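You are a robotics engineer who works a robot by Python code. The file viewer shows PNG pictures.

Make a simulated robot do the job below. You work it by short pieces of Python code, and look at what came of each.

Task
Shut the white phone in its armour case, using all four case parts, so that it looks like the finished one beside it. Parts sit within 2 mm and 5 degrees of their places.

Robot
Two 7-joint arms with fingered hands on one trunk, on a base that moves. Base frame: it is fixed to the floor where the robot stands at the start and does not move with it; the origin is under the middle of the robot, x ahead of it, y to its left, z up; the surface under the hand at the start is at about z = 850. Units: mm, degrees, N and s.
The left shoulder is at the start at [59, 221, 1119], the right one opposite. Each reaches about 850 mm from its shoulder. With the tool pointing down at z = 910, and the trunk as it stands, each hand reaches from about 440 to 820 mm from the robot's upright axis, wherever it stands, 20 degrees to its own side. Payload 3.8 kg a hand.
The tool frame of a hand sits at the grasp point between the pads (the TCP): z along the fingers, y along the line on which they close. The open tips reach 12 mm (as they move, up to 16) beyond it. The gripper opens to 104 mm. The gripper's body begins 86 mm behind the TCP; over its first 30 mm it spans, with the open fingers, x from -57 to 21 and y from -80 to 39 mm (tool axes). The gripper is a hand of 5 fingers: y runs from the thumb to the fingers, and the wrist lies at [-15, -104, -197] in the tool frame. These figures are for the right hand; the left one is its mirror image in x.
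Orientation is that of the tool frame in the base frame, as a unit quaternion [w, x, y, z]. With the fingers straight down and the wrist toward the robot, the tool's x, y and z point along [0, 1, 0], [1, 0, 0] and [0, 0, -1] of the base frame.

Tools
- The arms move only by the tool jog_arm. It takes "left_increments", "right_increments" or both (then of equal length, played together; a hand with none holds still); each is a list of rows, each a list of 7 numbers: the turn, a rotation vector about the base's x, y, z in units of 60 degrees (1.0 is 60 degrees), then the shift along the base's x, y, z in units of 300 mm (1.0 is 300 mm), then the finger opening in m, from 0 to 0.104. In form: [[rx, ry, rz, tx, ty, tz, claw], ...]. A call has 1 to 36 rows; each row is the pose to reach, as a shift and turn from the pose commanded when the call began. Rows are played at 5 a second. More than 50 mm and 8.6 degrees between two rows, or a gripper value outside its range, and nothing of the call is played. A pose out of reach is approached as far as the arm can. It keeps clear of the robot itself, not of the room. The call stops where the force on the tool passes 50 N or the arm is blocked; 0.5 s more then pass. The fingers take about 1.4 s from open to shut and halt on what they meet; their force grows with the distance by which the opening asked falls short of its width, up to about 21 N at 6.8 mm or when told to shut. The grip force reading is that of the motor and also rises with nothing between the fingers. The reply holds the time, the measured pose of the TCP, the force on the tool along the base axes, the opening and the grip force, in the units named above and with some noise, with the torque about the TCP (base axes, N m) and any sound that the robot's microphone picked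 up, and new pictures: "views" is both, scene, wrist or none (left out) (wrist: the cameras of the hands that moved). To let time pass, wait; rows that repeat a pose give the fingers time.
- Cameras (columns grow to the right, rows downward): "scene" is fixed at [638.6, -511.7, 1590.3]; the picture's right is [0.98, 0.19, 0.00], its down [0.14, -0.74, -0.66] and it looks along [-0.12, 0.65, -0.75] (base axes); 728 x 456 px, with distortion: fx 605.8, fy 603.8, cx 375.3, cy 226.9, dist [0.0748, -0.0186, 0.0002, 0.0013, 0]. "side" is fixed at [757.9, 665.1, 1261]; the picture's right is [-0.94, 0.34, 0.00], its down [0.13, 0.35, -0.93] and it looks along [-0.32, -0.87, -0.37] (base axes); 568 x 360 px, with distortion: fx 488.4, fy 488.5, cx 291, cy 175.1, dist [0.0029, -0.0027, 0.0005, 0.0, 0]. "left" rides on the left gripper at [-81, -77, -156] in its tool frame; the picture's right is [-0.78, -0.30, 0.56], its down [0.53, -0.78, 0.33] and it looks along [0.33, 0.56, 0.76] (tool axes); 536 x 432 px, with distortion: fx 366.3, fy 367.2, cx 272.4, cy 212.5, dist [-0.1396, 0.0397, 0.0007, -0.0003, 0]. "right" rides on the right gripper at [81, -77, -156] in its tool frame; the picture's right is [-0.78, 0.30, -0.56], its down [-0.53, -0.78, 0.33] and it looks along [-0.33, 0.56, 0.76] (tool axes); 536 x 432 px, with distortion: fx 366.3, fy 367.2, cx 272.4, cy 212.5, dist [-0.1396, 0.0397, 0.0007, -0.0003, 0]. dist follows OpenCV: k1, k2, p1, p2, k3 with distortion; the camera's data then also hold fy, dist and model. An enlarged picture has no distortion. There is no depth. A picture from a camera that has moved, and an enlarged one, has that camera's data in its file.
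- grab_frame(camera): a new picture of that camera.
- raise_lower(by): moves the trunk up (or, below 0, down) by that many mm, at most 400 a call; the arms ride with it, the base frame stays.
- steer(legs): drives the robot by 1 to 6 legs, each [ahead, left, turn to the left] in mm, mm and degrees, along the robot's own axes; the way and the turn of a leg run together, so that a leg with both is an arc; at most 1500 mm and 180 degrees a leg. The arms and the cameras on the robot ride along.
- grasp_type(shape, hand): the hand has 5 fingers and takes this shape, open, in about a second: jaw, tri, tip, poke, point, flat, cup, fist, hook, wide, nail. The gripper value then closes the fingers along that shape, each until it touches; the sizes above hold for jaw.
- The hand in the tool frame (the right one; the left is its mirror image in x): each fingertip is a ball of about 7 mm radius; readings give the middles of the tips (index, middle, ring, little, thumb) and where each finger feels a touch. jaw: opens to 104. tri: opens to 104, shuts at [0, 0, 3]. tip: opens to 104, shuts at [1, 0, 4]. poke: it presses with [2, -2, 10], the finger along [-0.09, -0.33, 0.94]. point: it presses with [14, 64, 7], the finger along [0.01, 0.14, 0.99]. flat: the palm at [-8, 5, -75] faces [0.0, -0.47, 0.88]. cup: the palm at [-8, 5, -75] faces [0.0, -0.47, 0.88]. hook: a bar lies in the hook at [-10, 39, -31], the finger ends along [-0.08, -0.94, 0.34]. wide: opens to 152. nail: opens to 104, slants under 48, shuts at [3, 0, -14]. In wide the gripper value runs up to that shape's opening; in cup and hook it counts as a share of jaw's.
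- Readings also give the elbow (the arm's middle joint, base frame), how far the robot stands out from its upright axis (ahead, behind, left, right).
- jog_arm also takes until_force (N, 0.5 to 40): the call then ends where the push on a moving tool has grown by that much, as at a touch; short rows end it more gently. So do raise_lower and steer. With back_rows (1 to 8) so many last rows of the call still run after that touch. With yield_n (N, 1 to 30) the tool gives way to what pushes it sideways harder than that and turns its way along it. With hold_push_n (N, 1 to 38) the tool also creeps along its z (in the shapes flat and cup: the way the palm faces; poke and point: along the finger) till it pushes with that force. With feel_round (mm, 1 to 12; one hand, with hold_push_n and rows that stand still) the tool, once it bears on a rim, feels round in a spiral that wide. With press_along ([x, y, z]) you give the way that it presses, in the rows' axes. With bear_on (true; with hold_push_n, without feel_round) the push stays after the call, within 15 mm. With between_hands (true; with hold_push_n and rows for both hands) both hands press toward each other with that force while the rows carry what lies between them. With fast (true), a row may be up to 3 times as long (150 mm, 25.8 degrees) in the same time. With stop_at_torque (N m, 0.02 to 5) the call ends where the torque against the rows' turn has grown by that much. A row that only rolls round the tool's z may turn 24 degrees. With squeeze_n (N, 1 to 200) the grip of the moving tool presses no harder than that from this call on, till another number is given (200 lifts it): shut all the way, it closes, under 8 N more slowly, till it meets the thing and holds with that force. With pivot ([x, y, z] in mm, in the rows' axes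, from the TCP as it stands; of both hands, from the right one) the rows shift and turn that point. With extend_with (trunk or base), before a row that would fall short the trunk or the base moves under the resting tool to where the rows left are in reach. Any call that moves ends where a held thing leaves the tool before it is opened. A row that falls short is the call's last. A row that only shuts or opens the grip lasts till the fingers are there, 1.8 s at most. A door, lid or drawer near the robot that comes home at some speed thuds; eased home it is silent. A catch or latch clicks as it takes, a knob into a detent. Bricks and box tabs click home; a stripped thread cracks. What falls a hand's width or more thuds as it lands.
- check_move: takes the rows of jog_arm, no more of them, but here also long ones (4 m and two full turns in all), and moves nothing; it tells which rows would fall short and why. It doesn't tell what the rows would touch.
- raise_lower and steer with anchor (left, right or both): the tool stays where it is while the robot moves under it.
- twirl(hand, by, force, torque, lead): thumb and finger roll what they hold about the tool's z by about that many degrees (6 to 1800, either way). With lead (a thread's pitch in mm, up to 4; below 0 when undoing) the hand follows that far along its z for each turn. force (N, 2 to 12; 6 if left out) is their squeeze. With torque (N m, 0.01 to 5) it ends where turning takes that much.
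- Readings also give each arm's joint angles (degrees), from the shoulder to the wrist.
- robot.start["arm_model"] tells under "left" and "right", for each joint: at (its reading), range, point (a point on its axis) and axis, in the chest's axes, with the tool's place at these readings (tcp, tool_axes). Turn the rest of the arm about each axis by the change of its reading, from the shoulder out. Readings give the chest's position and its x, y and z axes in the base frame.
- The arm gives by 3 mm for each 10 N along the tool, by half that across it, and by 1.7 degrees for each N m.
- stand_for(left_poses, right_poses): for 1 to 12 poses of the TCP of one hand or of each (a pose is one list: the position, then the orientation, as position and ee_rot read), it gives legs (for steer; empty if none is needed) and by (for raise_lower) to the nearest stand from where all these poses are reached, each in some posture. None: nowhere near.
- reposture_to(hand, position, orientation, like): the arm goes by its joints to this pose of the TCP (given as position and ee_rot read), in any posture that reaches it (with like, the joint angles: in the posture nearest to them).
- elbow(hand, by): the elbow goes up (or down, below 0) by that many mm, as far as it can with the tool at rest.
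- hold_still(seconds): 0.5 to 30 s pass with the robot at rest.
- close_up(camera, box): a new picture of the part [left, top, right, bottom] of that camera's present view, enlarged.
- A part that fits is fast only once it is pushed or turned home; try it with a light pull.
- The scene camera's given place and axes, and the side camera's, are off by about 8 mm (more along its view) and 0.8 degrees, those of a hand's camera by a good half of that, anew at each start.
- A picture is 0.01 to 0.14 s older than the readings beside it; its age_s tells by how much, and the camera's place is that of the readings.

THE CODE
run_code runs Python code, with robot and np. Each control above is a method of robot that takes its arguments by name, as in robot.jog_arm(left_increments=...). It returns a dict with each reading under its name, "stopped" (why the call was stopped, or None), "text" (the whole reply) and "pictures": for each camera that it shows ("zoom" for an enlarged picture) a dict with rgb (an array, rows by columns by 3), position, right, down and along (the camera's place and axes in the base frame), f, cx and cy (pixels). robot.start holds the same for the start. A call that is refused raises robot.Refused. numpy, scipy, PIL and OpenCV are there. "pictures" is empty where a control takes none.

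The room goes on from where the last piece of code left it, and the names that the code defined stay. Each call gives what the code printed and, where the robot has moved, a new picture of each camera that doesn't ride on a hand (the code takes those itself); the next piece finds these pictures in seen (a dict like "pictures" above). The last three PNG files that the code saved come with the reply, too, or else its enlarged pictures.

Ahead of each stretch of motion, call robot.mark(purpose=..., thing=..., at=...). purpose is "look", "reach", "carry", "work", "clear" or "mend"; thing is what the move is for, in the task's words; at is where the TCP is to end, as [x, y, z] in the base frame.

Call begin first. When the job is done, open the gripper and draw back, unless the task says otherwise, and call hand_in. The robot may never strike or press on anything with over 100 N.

Request:
begin()

```text
The code runs in /workdir/runs/start0.
clock: 0.0
left_position: [572.8, 174.9, 1120.5]
left_ee_rot: [0.0, 0.707, 0.707, 0.0]
left_ft_force: [-0.5, -0.4, 0.2]
left_ft_torque: [-0.01, 0.02, -0.01]
left_grip_width: 103.7
left_grasp_force: 0.0
left_shape: jaw
left_fingertips: [[-6.0, 57.9, 3.6], [11.3, 59.0, 4.3], [27.9, 59.9, 0.6], [43.0, 57.2, -19.4], [-0.3, -58.6, 2.2]]
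left_joint angles: [81.8, 25.8, -28.4, 97.2, 40.3, -115.1, 32.0]
left_elbow: [325.9, 334.4, 1060.0]
right_position: [479.6, -211.4, 1094.5]
right_ee_rot: [0.001, 0.707, 0.707, 0.001]
right_ft_force: [0.7, -0.5, 0.3]
right_ft_torque: [0.01, -0.01, 0.0]
right_grip_width: 103.8
right_grasp_force: 0.1
right_shape: jaw
right_fingertips: [[5.5, 58.1, 3.5], [-11.9, 58.4, 4.4], [-28.0, 58.9, -0.6], [-43.1, 56.7, -19.1], [-0.5, -59.0, 2.0]]
right_joint angles: [83.3, 54.8, -38.5, 120.7, -112.7, 106.5, -130.8]
right_elbow: [241.0, -449.1, 1089.6]
trunk travel left (down, up): [-200.0, 256.0]
robot x, y, heading: [-0.3, 4.2, -0.1]
stands out: [648.0, 330.0, 411.0, 528.0]
chest position: [19.5, -0.0, 1126.1]
chest axes: [[0.9851, 0.0, -0.1722], [0.0, 1.0, 0.0], [0.1722, 0.0, 0.9851]]
at 0 s; pictures: scene, side
```

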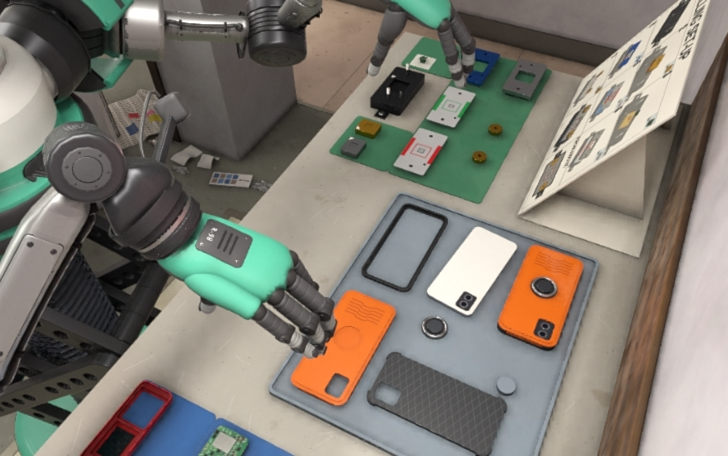

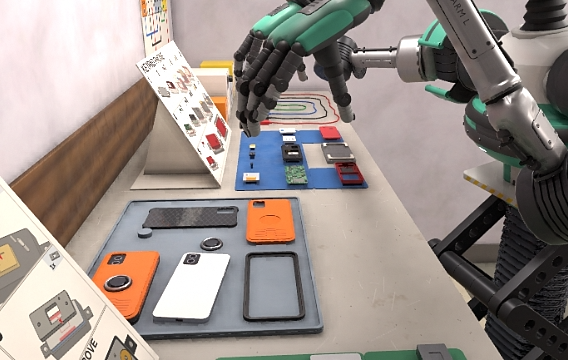

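```python
from PIL import Image
import cv2
print(robot.start.keys())
for k,v in robot.start.items():
    if k not in ('pictures','text'): print(k, v)
print({k:{a:b for a,b in v.items() if a!='rgb'} for k,v in robot.start['pictures'].items()})
r=robot.close_up(camera='scene', box=[260,180,620,456])
Image.fromarray(r['pictures']['zoom']['rgb']).save('a.png')
print({a:b for a,b in r['pictures']['zoom'].items() if a!='rgb'}, r['pictures']['zoom']['rgb'].shape)
r=robot.close_up(camera='side', box=[80,180,340,345])
Image.fromarray(r['pictures']['zoom']['rgb']).save('b.png')
```

```text
dict_keys(['stopped', 'text', 'clock', 'left_position', 'left_ee_rot', 'left_ft_force', 'left_ft_torque', 'left_grip_width', 'left_grasp_force', 'left_shape', 'left_fingertips', 'left_joint angles', 'left_elbow', 'right_position', 'right_ee_rot', 'right_ft_force', 'right_ft_torque', 'right_grip_width', 'right_grasp_force', 'right_shape', 'right_fingertips', 'right_joint angles', 'right_elbow', 'trunk travel left (down, up)', 'robot x, y, heading', 'stands out', 'chest position', 'chest axes', 'pictures', 'arm_model'])
stopped None
clock 0.0
left_position [572.8, 174.9, 1120.5]
left_ee_rot [0.0, 0.707, 0.707, 0.0]
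left_ft_force [-0.5, -0.4, 0.2]
left_ft_torque [-0.01, 0.02, -0.01]
left_grip_width 103.7
left_grasp_force 0.0
left_shape jaw
left_fingertips [[-6.0, 57.9, 3.6], [11.3, 59.0, 4.3], [27.9, 59.9, 0.6], [43.0, 57.2, -19.4], [-0.3, -58.6, 2.2]]
left_joint angles [81.8, 25.8, -28.4, 97.2, 40.3, -115.1, 32.0]
left_elbow [325.9, 334.4, 1060.0]
right_position [479.6, -211.4, 1094.5]
right_ee_rot [0.001, 0.707, 0.707, 0.001]
right_ft_force [0.7, -0.5, 0.3]
right_ft_torque [0.01, -0.01, 0.0]
right_grip_width 103.8
right_grasp_force 0.1
right_shape jaw
right_fingertips [[5.5, 58.1, 3.5], [-11.9, 58.4, 4.4], [-28.0, 58.9, -0.6], [-43.1, 56.7, -19.1], [-0.5, -59.0, 2.0]]
right_joint angles [83.3, 54.8, -38.5, 120.7, -112.7, 106.5, -130.8]
right_elbow [241.0, -449.1, 1089.6]
trunk travel left (down, up) [-200.0, 256.0]
robot x, y, heading [-0.3, 4.2, -0.1]
stands out [648.0, 330.0, 411.0, 528.0]
chest position [19.5, -0.0, 1126.1]
chest axes [[0.9851, 0.0, -0.1722], [0.0, 1.0, 0.0], [0.1722, 0.0, 0.9851]]
arm_model {'left': {'at': [81.81, 25.76, -28.38, 97.21, 40.3, -115.12, 31.97], 'range': [[-66.0, 170.0], [-23.0, 147.0], [-147.0, 147.0], [2.0, 144.0], [-164.0, 164.0], [-115.0, 115.0], [-172.0, 172.0]], 'point': [[39.6, 152.1, 0.2], [39.6, 221.1, 0.2], [117.7, 259.2, -11.0], [309.7, 335.4, -12.3], [359.7, 296.2, 76.4], [407.6, 189.3, 266.1], [447.8, 189.3, 228.6]], 'axis': [[0.0, -1.0, 0.0], [0.1422, 0.0, 0.9898], [-0.8915, -0.4346, 0.1281], [0.3109, -0.7924, -0.5249], [-0.2151, 0.4793, -0.8509], [-0.3616, -0.8484, -0.3865], [-0.7301, -0.0001, 0.6833]], 'slides': [False, False, False, False, False, False, False], 'tcp': [544.4, 174.4, 89.8], 'tool_axes': [[-0.0002, 1.0, 0.0], [0.9851, 0.0002, 0.1718], [0.1718, 0.0, -0.9851]]}, 'right': {'at': [83.33, 54.85, -38.53, 120.75, -112.68,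 106.5, -130.76], 'range': [[-66.0, 170.0], [-23.0, 147.0], [-147.0, 147.0], [2.0, 144.0], [-164.0, 164.0], [-115.0, 115.0], [-172.0, 172.0]], 'point': [[39.6, -152.1, 0.2], [39.6, -221.1, 0.2], [89.7, -292.7, -5.6], [224.3, -449.2, 2.0], [271.0, -388.4, 79.5], [320.1, -226.4, 224.7], [360.2, -226.4, 187.2]], 'axis': [[0.0, -1.0, 0.0], [-0.1158, 0.0, -0.9933], [0.5719, -0.8176, -0.0667], [-0.5632, -0.4504, 0.6928], [0.2203, 0.7262, 0.6512], [-0.5177, 0.6528, -0.5529], [0.7301, 0.0003, -0.6833]], 'slides': [False, False, False, False, False, False, False], 'tcp': [456.9, -211.3, 48.4], 'tool_axes': [[-0.0002, 1.0, 0.0002], [0.9851, 0.0002, 0.1719], [0.1719, 0.0002, -0.9851]]}}
{'scene': {'position': array([ 638.6, -511.7, 1590.3]), 'right': array([0.9826, 0.1858, 0.    ]), 'down': array([ 0.1393, -0.7363, -0.6622]), 'along': array([-0.1231,  0.6506, -0.7494]), 'f': 605.8, 'cx': 375.3, 'cy': 226.9, 'fy': 603.8, 'dist': array([ 0.0748, -0.0186,  0.0002,  0.0013,  0.    ]), 'model': 'radial', 'age_s': 0.044}, 'right': {'position': array([ 402.1, -130.9, 1249.5]), 'right': array([ 0.2963, -0.7758,  0.5571]), 'down': array([-0.7765, -0.5353, -0.3323]), 'along': array([ 0.556 , -0.3341, -0.7611]), 'f': 366.3, 'cx': 272.4, 'cy': 212.5, 'fy': 367.2, 'dist': array([-0.1396,  0.0397,  0.0007, -0.0003,  0.    ]), 'model': 'radial', 'age_s': 0.042}, 'left': {'position': array([ 494.2,   93. , 1274.7]), 'right': array([-0.2955, -0.7759, -0.5572]), 'down': array([-0.7776,  0.5342, -0.3315]), 'along': array([ 0.5549,  0.3354, -0.7613]), 'f': 366.3, 'cx': 272.4, 'cy': 212.5, 'fy': 367.2, 'dist': array([-0.1396,  0.0397,  0.0007, -0.0003,  0.    ]), 'model': 'radial', 'age_s': 0.035}, 'side': {'position': array([ 757.9,  665.1, 1261. ]), 'right': array([-0.9391,  0.3436,  0.    ]), 'down':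 array([ 0.1269,  0.3469, -0.9293]), 'along': array([-0.3193, -0.8727, -0.3694]), 'f': 488.4, 'cx': 291.0, 'cy': 175.1, 'fy': 488.5, 'dist': array([ 0.0029, -0.0027,  0.0005,  0.    ,  0.    ]), 'model': 'radial', 'age_s': 0.049}}
{'position': array([ 638.6, -511.7, 1590.3]), 'right': array([0.9826, 0.1858, 0.    ]), 'down': array([ 0.1393, -0.7363, -0.6622]), 'along': array([-0.1231,  0.6506, -0.7494]), 'f': 1001.4, 'cx': 259.4, 'cy': 77.6, 'age_s': 0.044} (453, 728, 3)
at 0 s; pictures: a.png, b.png
```

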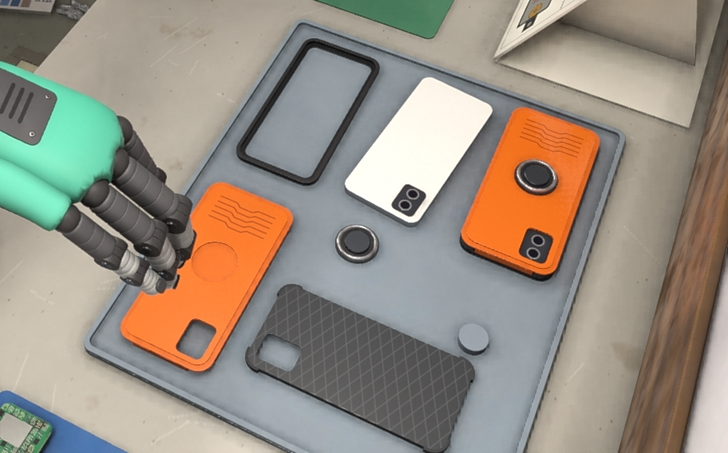

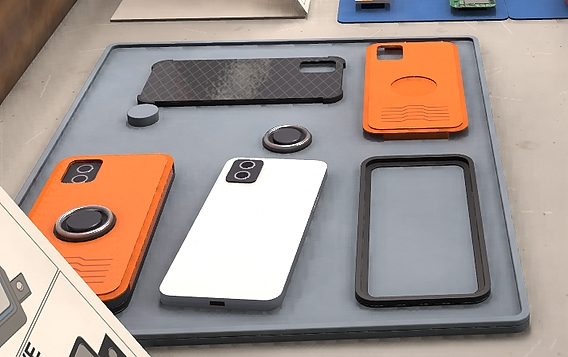

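```python
def zoom(cam, box, name):
    r=robot.close_up(camera=cam, box=box)
    p=r['pictures']['zoom']
    Image.fromarray(p['rgb']).save(name)
    return p
Z={}
Z['s_fin']=zoom('scene',[480,235,610,360],'a.png')
Z['s_fr']=zoom('scene',[345,190,530,320],'b.png')
Z['s_rub']=zoom('scene',[355,340,530,456],'c.png')
```

```text
at 0 s; pictures: a.png, b.png, c.png
```

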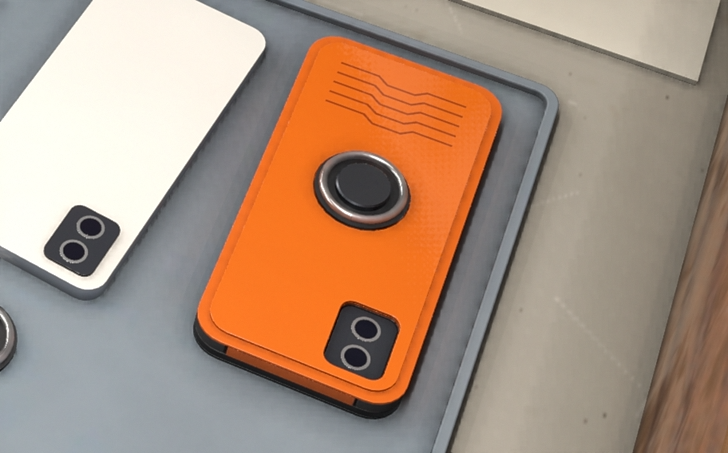

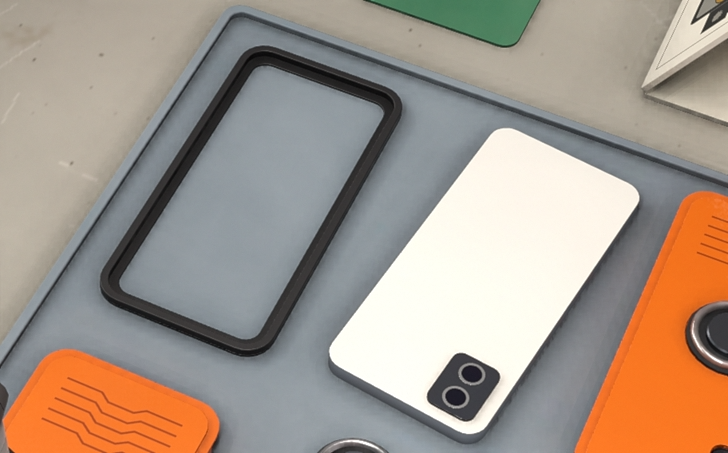

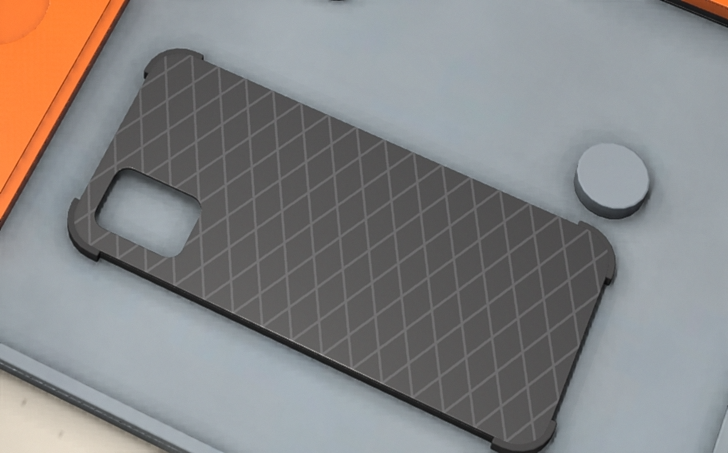

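```python
Z['d_fin']=zoom('side',[85,245,175,325],'a.png')
Z['d_fr']=zoom('side',[225,245,325,330],'b.png')
Z['d_or']=zoom('side',[225,190,315,255],'c.png')
```

```text
at 0 s; pictures: a.png, b.png, c.png
```

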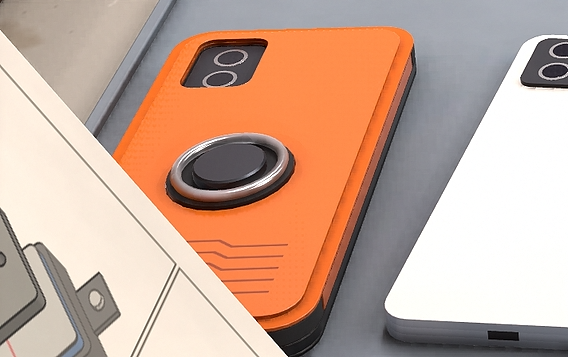

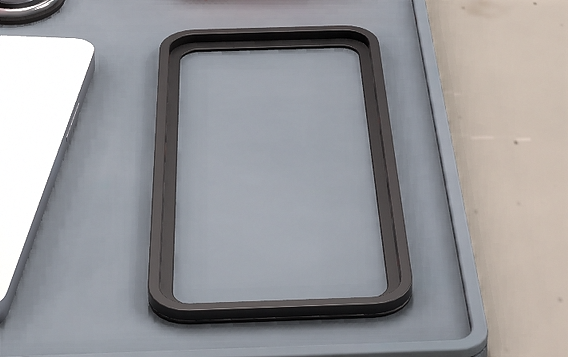

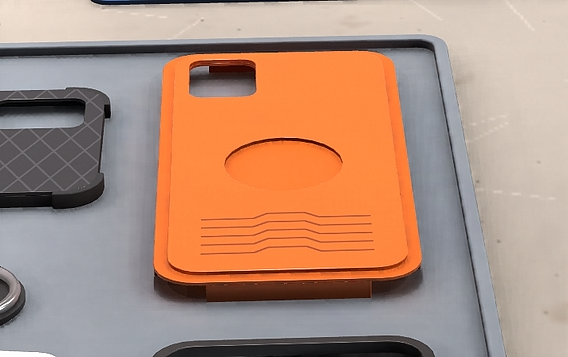

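```python
for c,n in (('left','a.png'),('right','b.png')):
    r=robot.grab_frame(camera=c)
    p=r['pictures'][c]; Z['h0_'+c]=p
    Image.fromarray(p['rgb']).resize((1072,864),Image.LANCZOS).save(n)
Z['d_rub']=zoom('side',[130,195,250,260],'c.png')
```

```text
at 0 s; pictures: a.png, b.png, c.png
```

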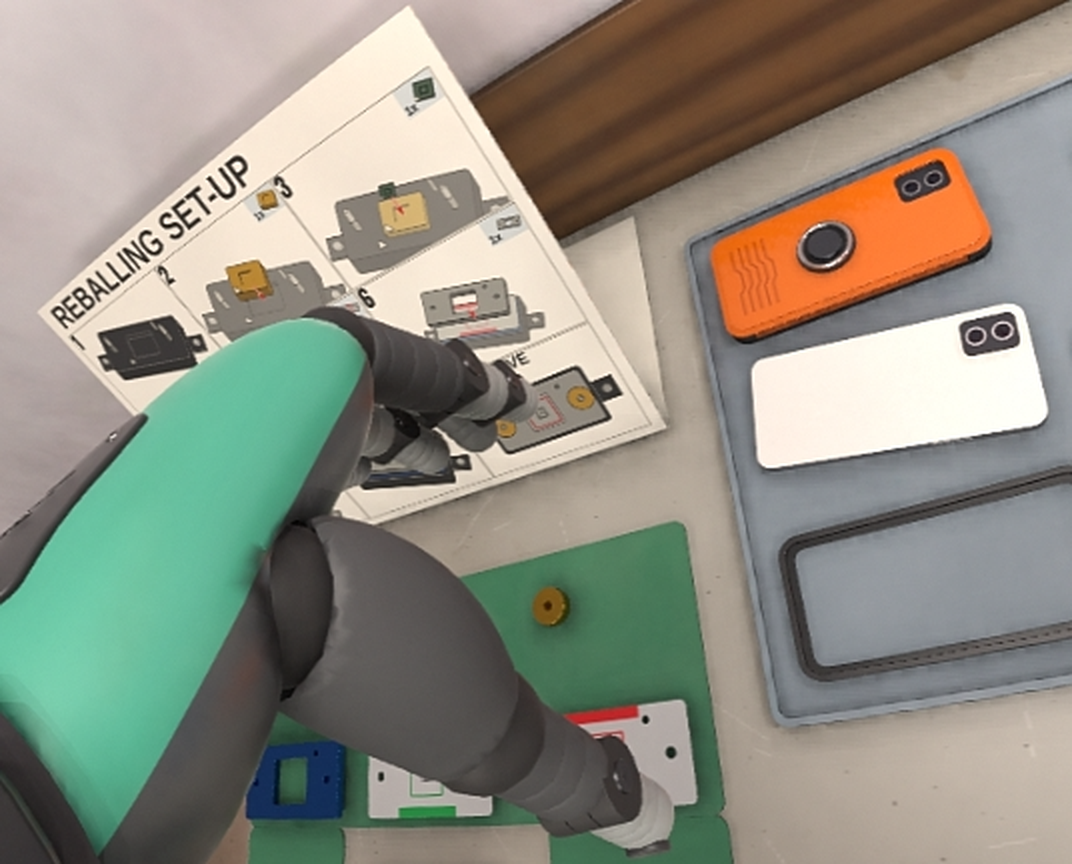

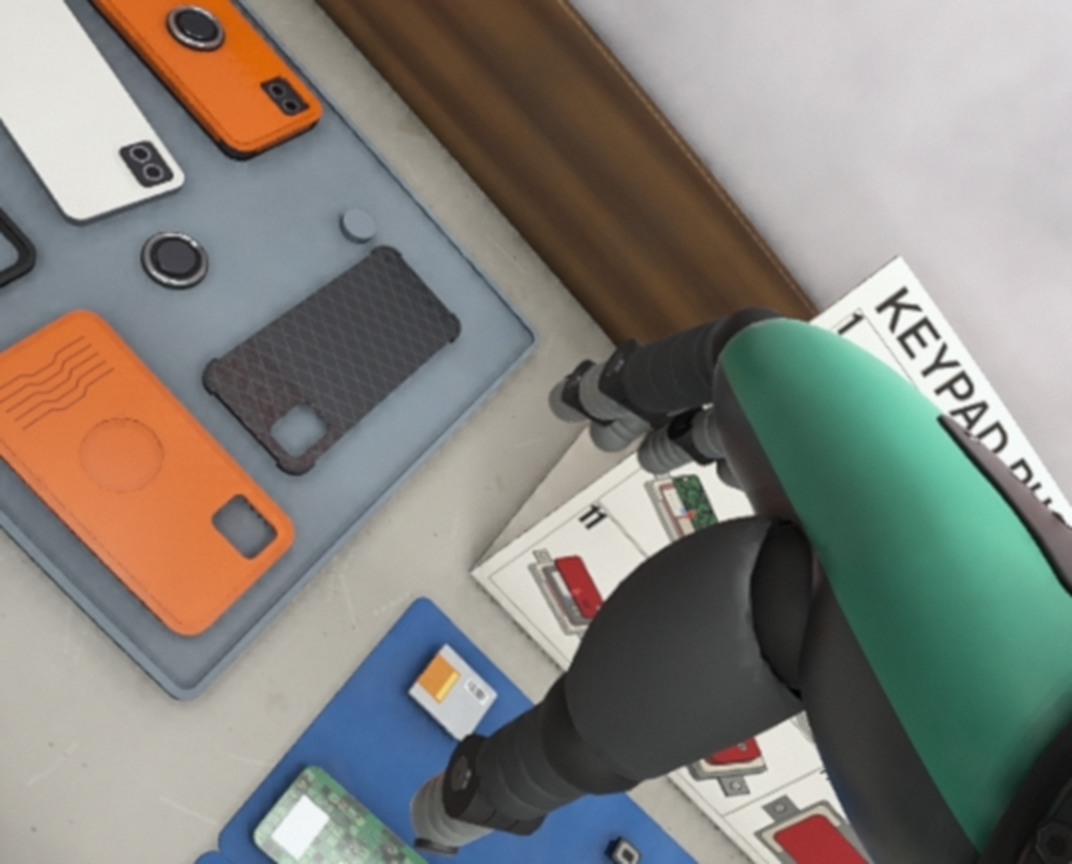

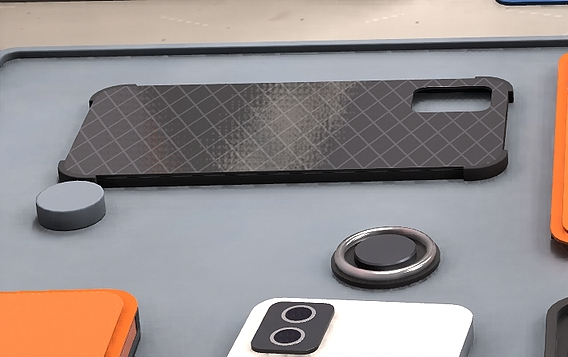

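```python
from scipy.spatial.transform import Rotation as Rot
from scipy.optimize import least_squares
def Rm(p): return np.array([p['right'],p['down'],p['along']],float)
def proj(p,P):
    P=np.asarray(P,float); q=(P-np.array(p['position']))@Rm(p).T
    x=q[...,0]/q[...,2]; y=q[...,1]/q[...,2]
    if 'dist' in p:
        k1,k2,p1,p2,k3=p['dist']; r2=x*x+y*y; s=1+k1*r2+k2*r2**2+k3*r2**3
        x,y=x*s+2*p1*x*y+p2*(r2+2*x*x), y*s+p1*(r2+2*y*y)+2*p2*x*y
    return np.stack([p['f']*x+p['cx'],p.get('fy',p['f'])*y+p['cy']],-1)
def ray(p,uv):
    uv=np.asarray(uv,float).reshape(-1,2)
    K=np.array([[p['f'],0,p['cx']],[0,p.get('fy',p['f']),p['cy']],[0,0,1]])
    d=np.array(p.get('dist',np.zeros(5)),float)
    xy=cv2.undistortPointsIter(uv.reshape(-1,1,2),K,d,None,None,(cv2.TERM_CRITERIA_COUNT,50,0)).reshape(-1,2)
    return np.c_[xy,np.ones(len(xy))]@Rm(p)
def back(p,uv,z):
    d=ray(p,uv); o=np.array(p['position']); t=(z-o[2])/d[:,2]
    return o+d*t[:,None]
def ortho(p,z,xr,yr,s=2.0,grid=20):
    # image up = +x, image left = +y
    xs=np.arange(xr[1],xr[0],-1/s); ys=np.arange(yr[1],yr[0],-1/s)
    X,Y=np.meshgrid(xs,ys,indexing='ij')
    uv=proj(p,np.stack([X,Y,np.full_like(X,z)],-1)).astype(np.float32)
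    im=cv2.remap(np.ascontiguousarray(p['rgb']),uv[...,0],uv[...,1],cv2.INTER_CUBIC)
    if grid:
        for x in np.arange(np.ceil(xr[0]/grid)*grid,xr[1],grid):
            r=int(round((xr[1]-x)*s)); cv2.line(im,(0,r),(8,r),(255,255,0),1); cv2.putText(im,str(int(x)),(10,r+4),0,0.35,(255,255,0),1)
        for y in np.arange(np.ceil(yr[0]/grid)*grid,yr[1],grid):
            c=int(round((yr[1]-y)*s)); cv2.line(im,(c,0),(c,8),(255,255,0),1); cv2.putText(im,str(int(y)),(c-10,20),0,0.35,(255,255,0),1)
    return im
Z['s_all']=zoom('scene',[260,180,620,456],'x.png')
Z['d_all']=zoom('side',[80,180,340,345],'x.png')
xr=(430,850); yr=(-200,220)
ims=[ortho(Z[k],860,xr,yr,1.6) for k in ('s_all','d_all','h0_left','h0_right')]
Image.fromarray(np.vstack([np.hstack(ims[:2]),np.hstack(ims[2:])])).save('a.png')
import os; os.remove('x.png')
```

```text
at 0 s; pictures: a.png
```

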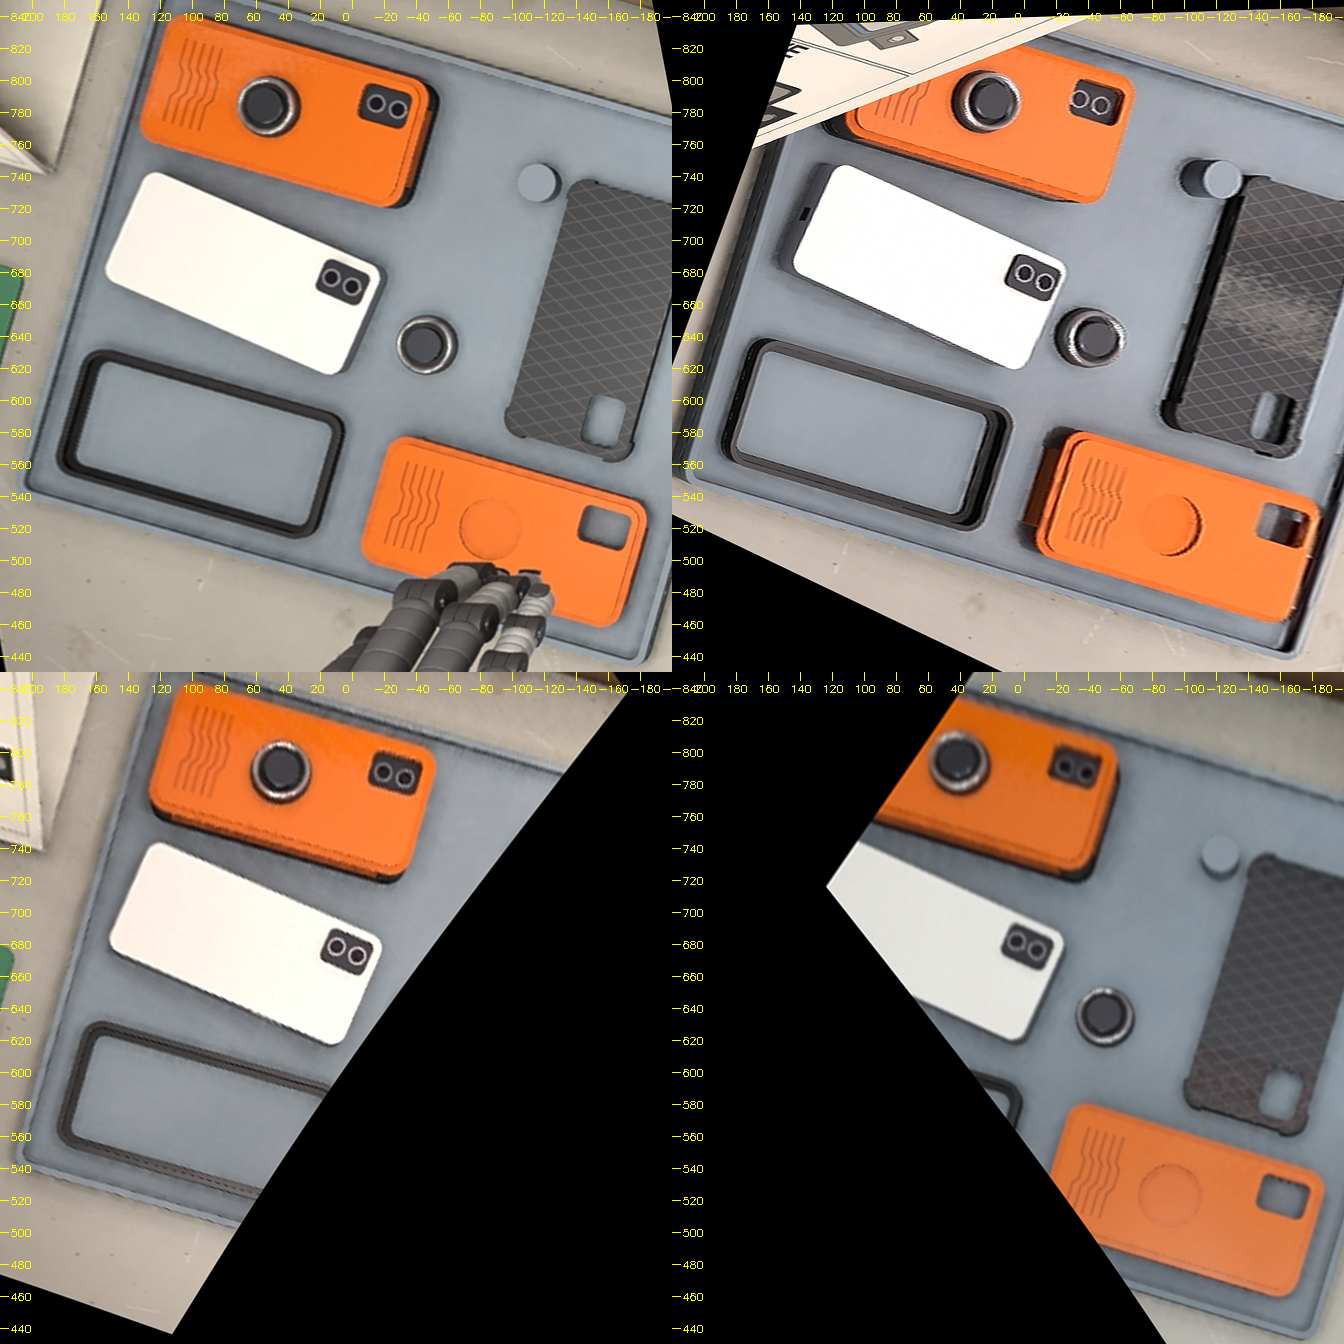

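```python
Z['l_tip']=zoom('left',[250,345,360,432],'a.png')
Z['l_fr']=zoom('left',[370,220,536,360],'b.png')
Z['l_fin']=zoom('left',[340,60,536,240],'c.png')
for k in ('l_tip','l_fr','l_fin'): print({a:b for a,b in Z[k].items() if a!='rgb'},Z[k]['rgb'].shape)
```

```text
{'position': array([ 494.2,   93. , 1274.7]), 'right': array([-0.2955, -0.7759, -0.5572]), 'down': array([-0.7776,  0.5342, -0.3315]), 'along': array([ 0.5549,  0.3354, -0.7613]), 'f': 1635.2, 'cx': 113.1, 'cy': -600.9, 'age_s': 0.035} (434, 536, 3)
{'position': array([ 494.2,   93. , 1274.7]), 'right': array([-0.2955, -0.7759, -0.5572]), 'down': array([-0.7776,  0.5342, -0.3315]), 'along': array([ 0.5549,  0.3354, -0.7613]), 'f': 1031.6, 'cx': -278.0, 'cy': -20.5, 'age_s': 0.035} (434, 536, 3)
{'position': array([ 494.2,   93. , 1274.7]), 'right': array([-0.2955, -0.7759, -0.5572]), 'down': array([-0.7776,  0.5342, -0.3315]), 'along': array([ 0.5549,  0.3354, -0.7613]), 'f': 807.7, 'cx': -126.6, 'cy': 369.0, 'age_s': 0.035} (434, 536, 3)
at 0 s; pictures: a.png, b.png, c.png
```

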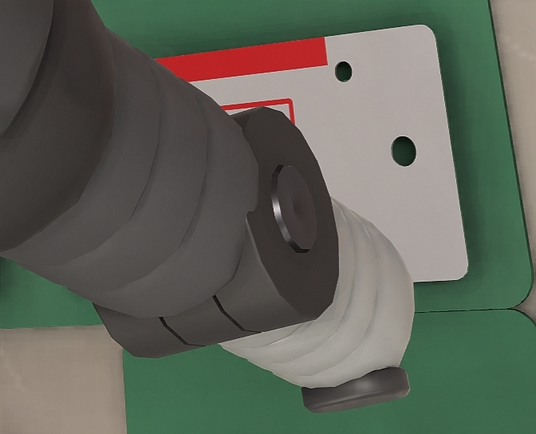

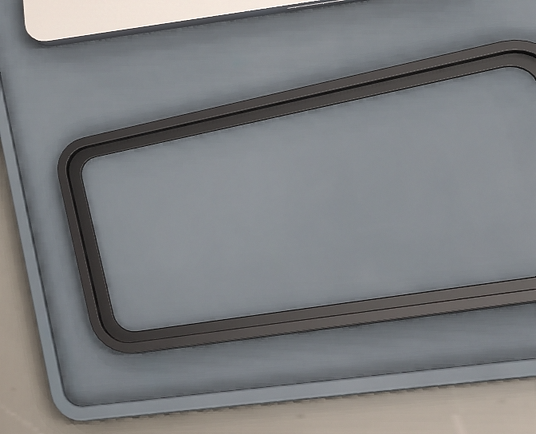

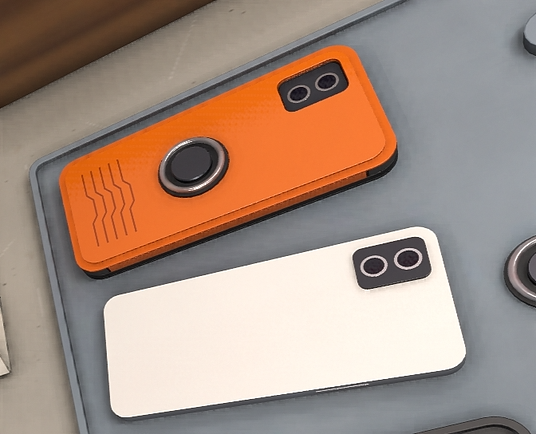

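```python
Z['d_tip']=zoom('side',[225,70,365,150],'a.png')
Z['s_tip']=zoom('scene',[270,290,400,410],'b.png')
Z['s_fin2']=zoom('scene',[490,305,570,355],'c.png')
```

```text
at 0 s; pictures: a.png, b.png, c.png
```

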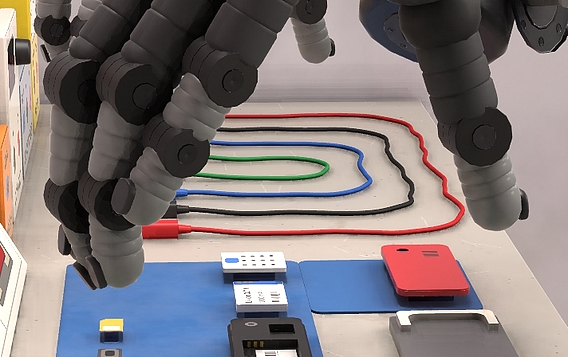

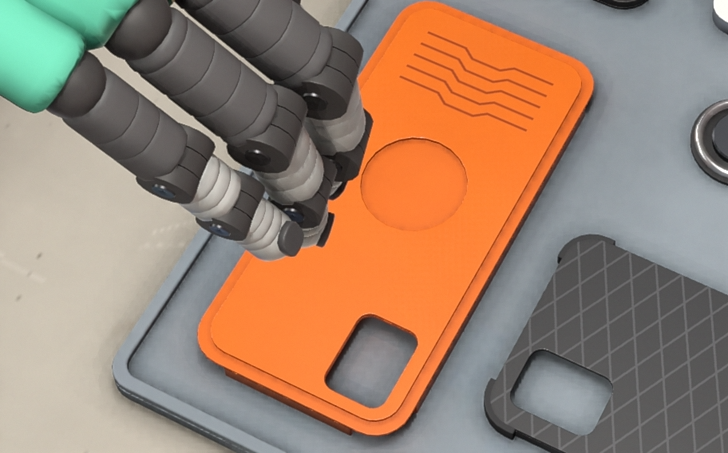

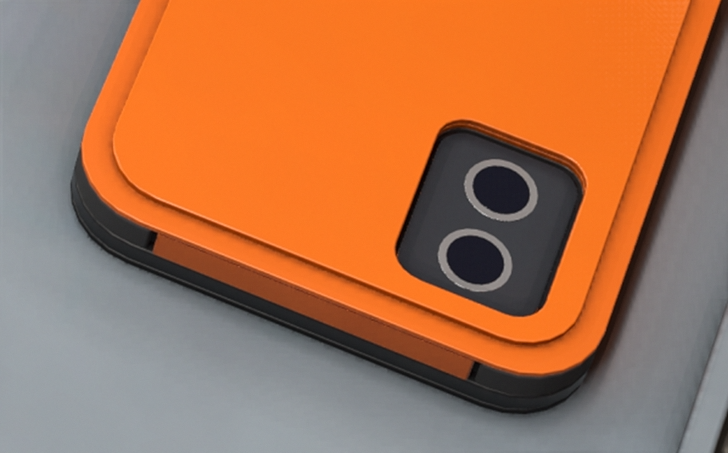

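```python
def mosaic(cam, box, scale=5.0, tile=None):
    base=robot.grab_frame(camera=cam)['pictures'][cam]
    H,W=base['rgb'].shape[:2]
    tw,th=W/scale/1.15,H/scale/1.15
    nx=int(np.ceil((box[2]-box[0])/tw)); ny=int(np.ceil((box[3]-box[1])/th))
    tiles=[]
    for i in range(nx):
        for j in range(ny):
            cx=box[0]+(i+.5)*(box[2]-box[0])/nx; cy=box[1]+(j+.5)*(box[3]-box[1])/ny
            b=[max(0,cx-W/scale/2),max(0,cy-H/scale/2),min(W,cx+W/scale/2),min(H,cy+H/scale/2)]
            tiles.append(robot.close_up(camera=cam,box=[int(round(x)) for x in b])['pictures']['zoom'])
    F=base['f']*scale
    t0=tiles[0]
    ext=np.array([[(-t['cx'])/t['f'],(-t['cy'])/t['f'],(t['rgb'].shape[1]-1-t['cx'])/t['f'],(t['rgb'].shape[0]-1-t['cy'])/t['f']] for t in tiles])
    x0,y0=ext[:,0].min(),ext[:,1].min(); x1,y1=ext[:,2].max(),ext[:,3].max()
    w,h=int((x1-x0)*F),int((y1-y0)*F); cx,cy=-x0*F,-y0*F
    acc=np.zeros((h,w,3),np.float32); ws=np.zeros((h,w),np.float32)
    for t in tiles:
        s=F/t['f']; M=np.array([[s,0,cx-s*t['cx']],[0,s,cy-s*t['cy']]])
        hh,ww=t['rgb'].shape[:2]
        wt=np.minimum.outer(np.minimum(np.arange(hh),np.arange(hh)[::-1]),np.minimum(np.arange(ww),np.arange(ww)[::-1])).astype(np.float32)
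        wt=np.clip(wt-2,0,40)**2
        a=cv2.warpAffine(t['rgb'].astype(np.float32),M,(w,h),flags=cv2.INTER_CUBIC); b=cv2.warpAffine(wt,M,(w,h))
        acc+=a*b[...,None]; ws+=b
    rgb=np.clip(acc/np.maximum(ws,1e-6)[...,None],0,255).astype(np.uint8)
    return dict(rgb=rgb,position=np.array(t0['position']),right=t0['right'],down=t0['down'],along=t0['along'],f=F,cx=cx,cy=cy)
import time; t=time.time()
M0={}
M0['scene']=mosaic('scene',[265,185,610,456],5)
M0['side']=mosaic('side',[80,190,335,345],5.5)
M0['left']=mosaic('left',[335,30,536,370],4.5)
M0['right']=mosaic('right',[0,0,275,355],4.5)
print(time.time()-t,{k:v['rgb'].shape for k,v in M0.items()})
Image.fromarray(M0['scene']['rgb']).save('a.png')
Image.fromarray(M0['side']['rgb']).save('b.png')
Image.fromarray(M0['right']['rgb']).save('c.png')
```

```text
51.90062713623047 {'scene': (1415, 1870, 3), 'side': (927, 1510, 3), 'left': (1829, 1098, 3), 'right': (1839, 1451, 3)}
at 0 s; pictures: a.png, b.png, c.png
```

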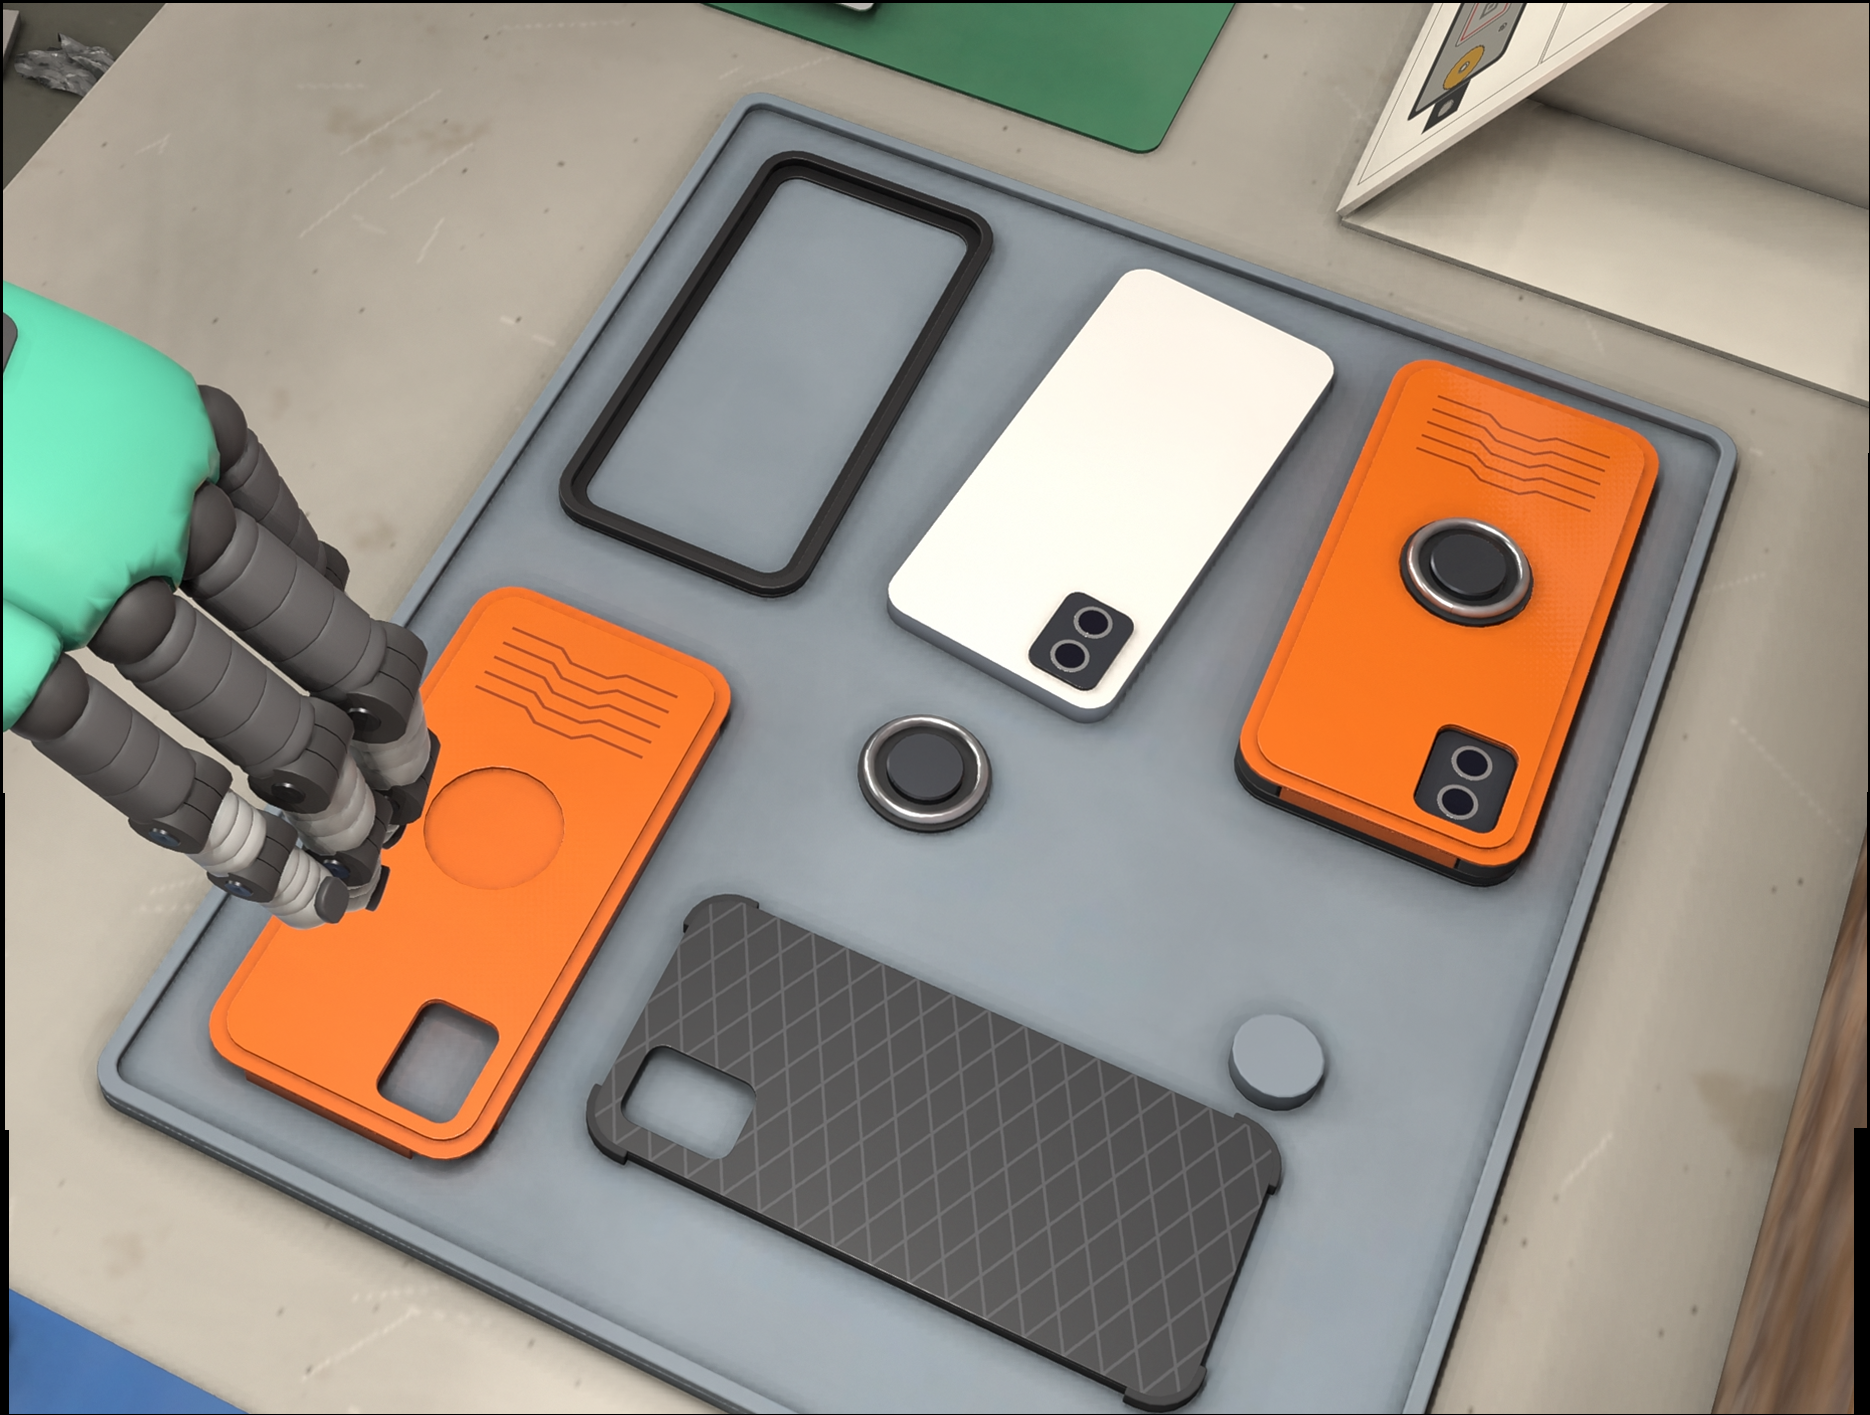

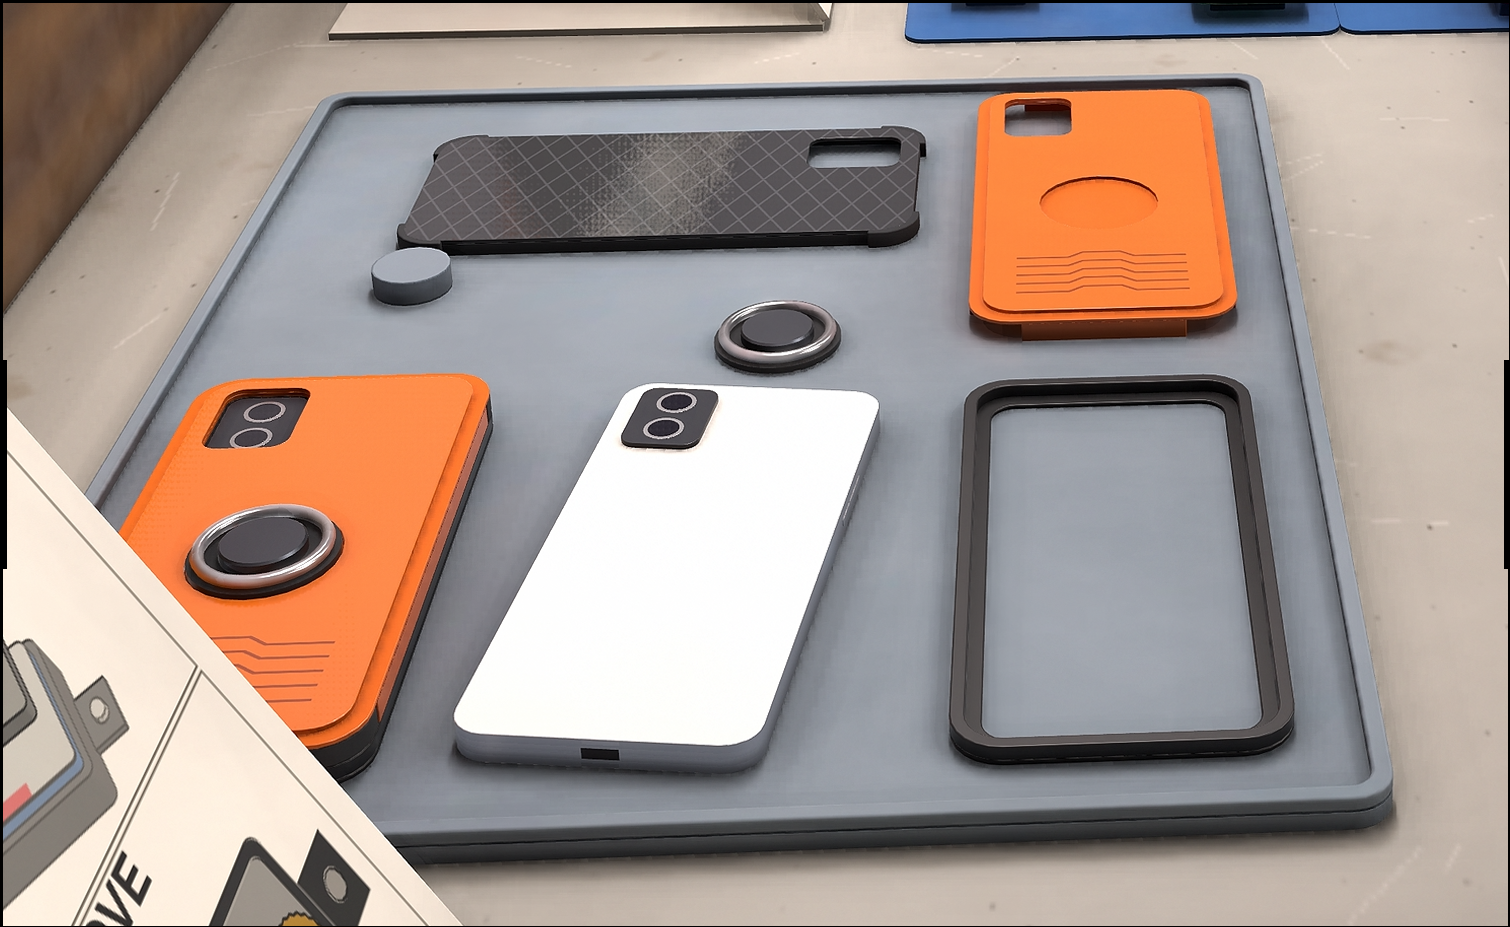

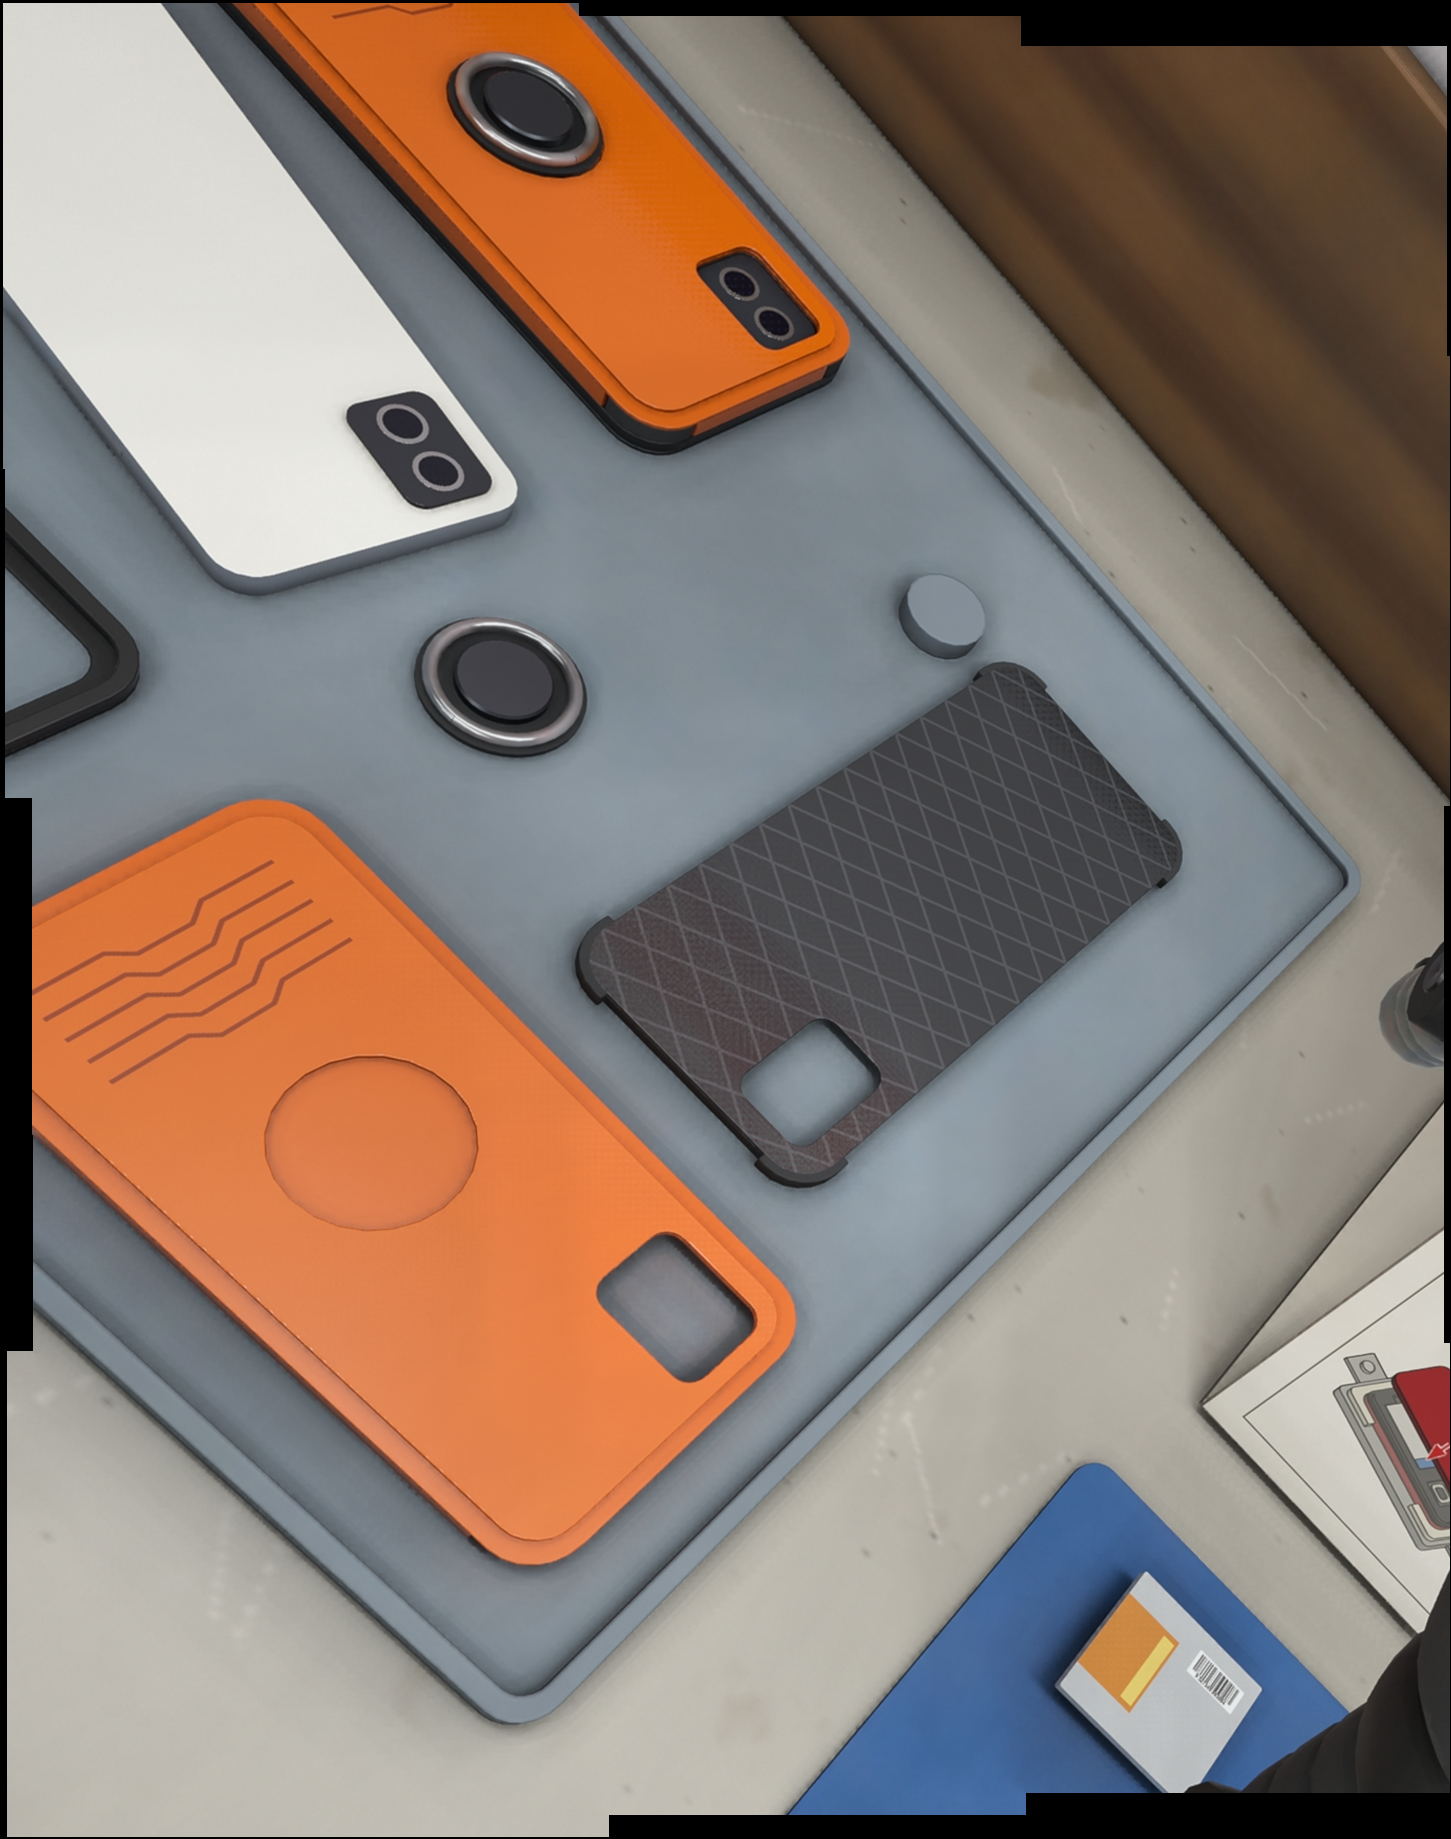

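```python
Image.fromarray(M0['left']['rgb']).save('a.png')
```

```text
at 0 s; pictures: a.png
```

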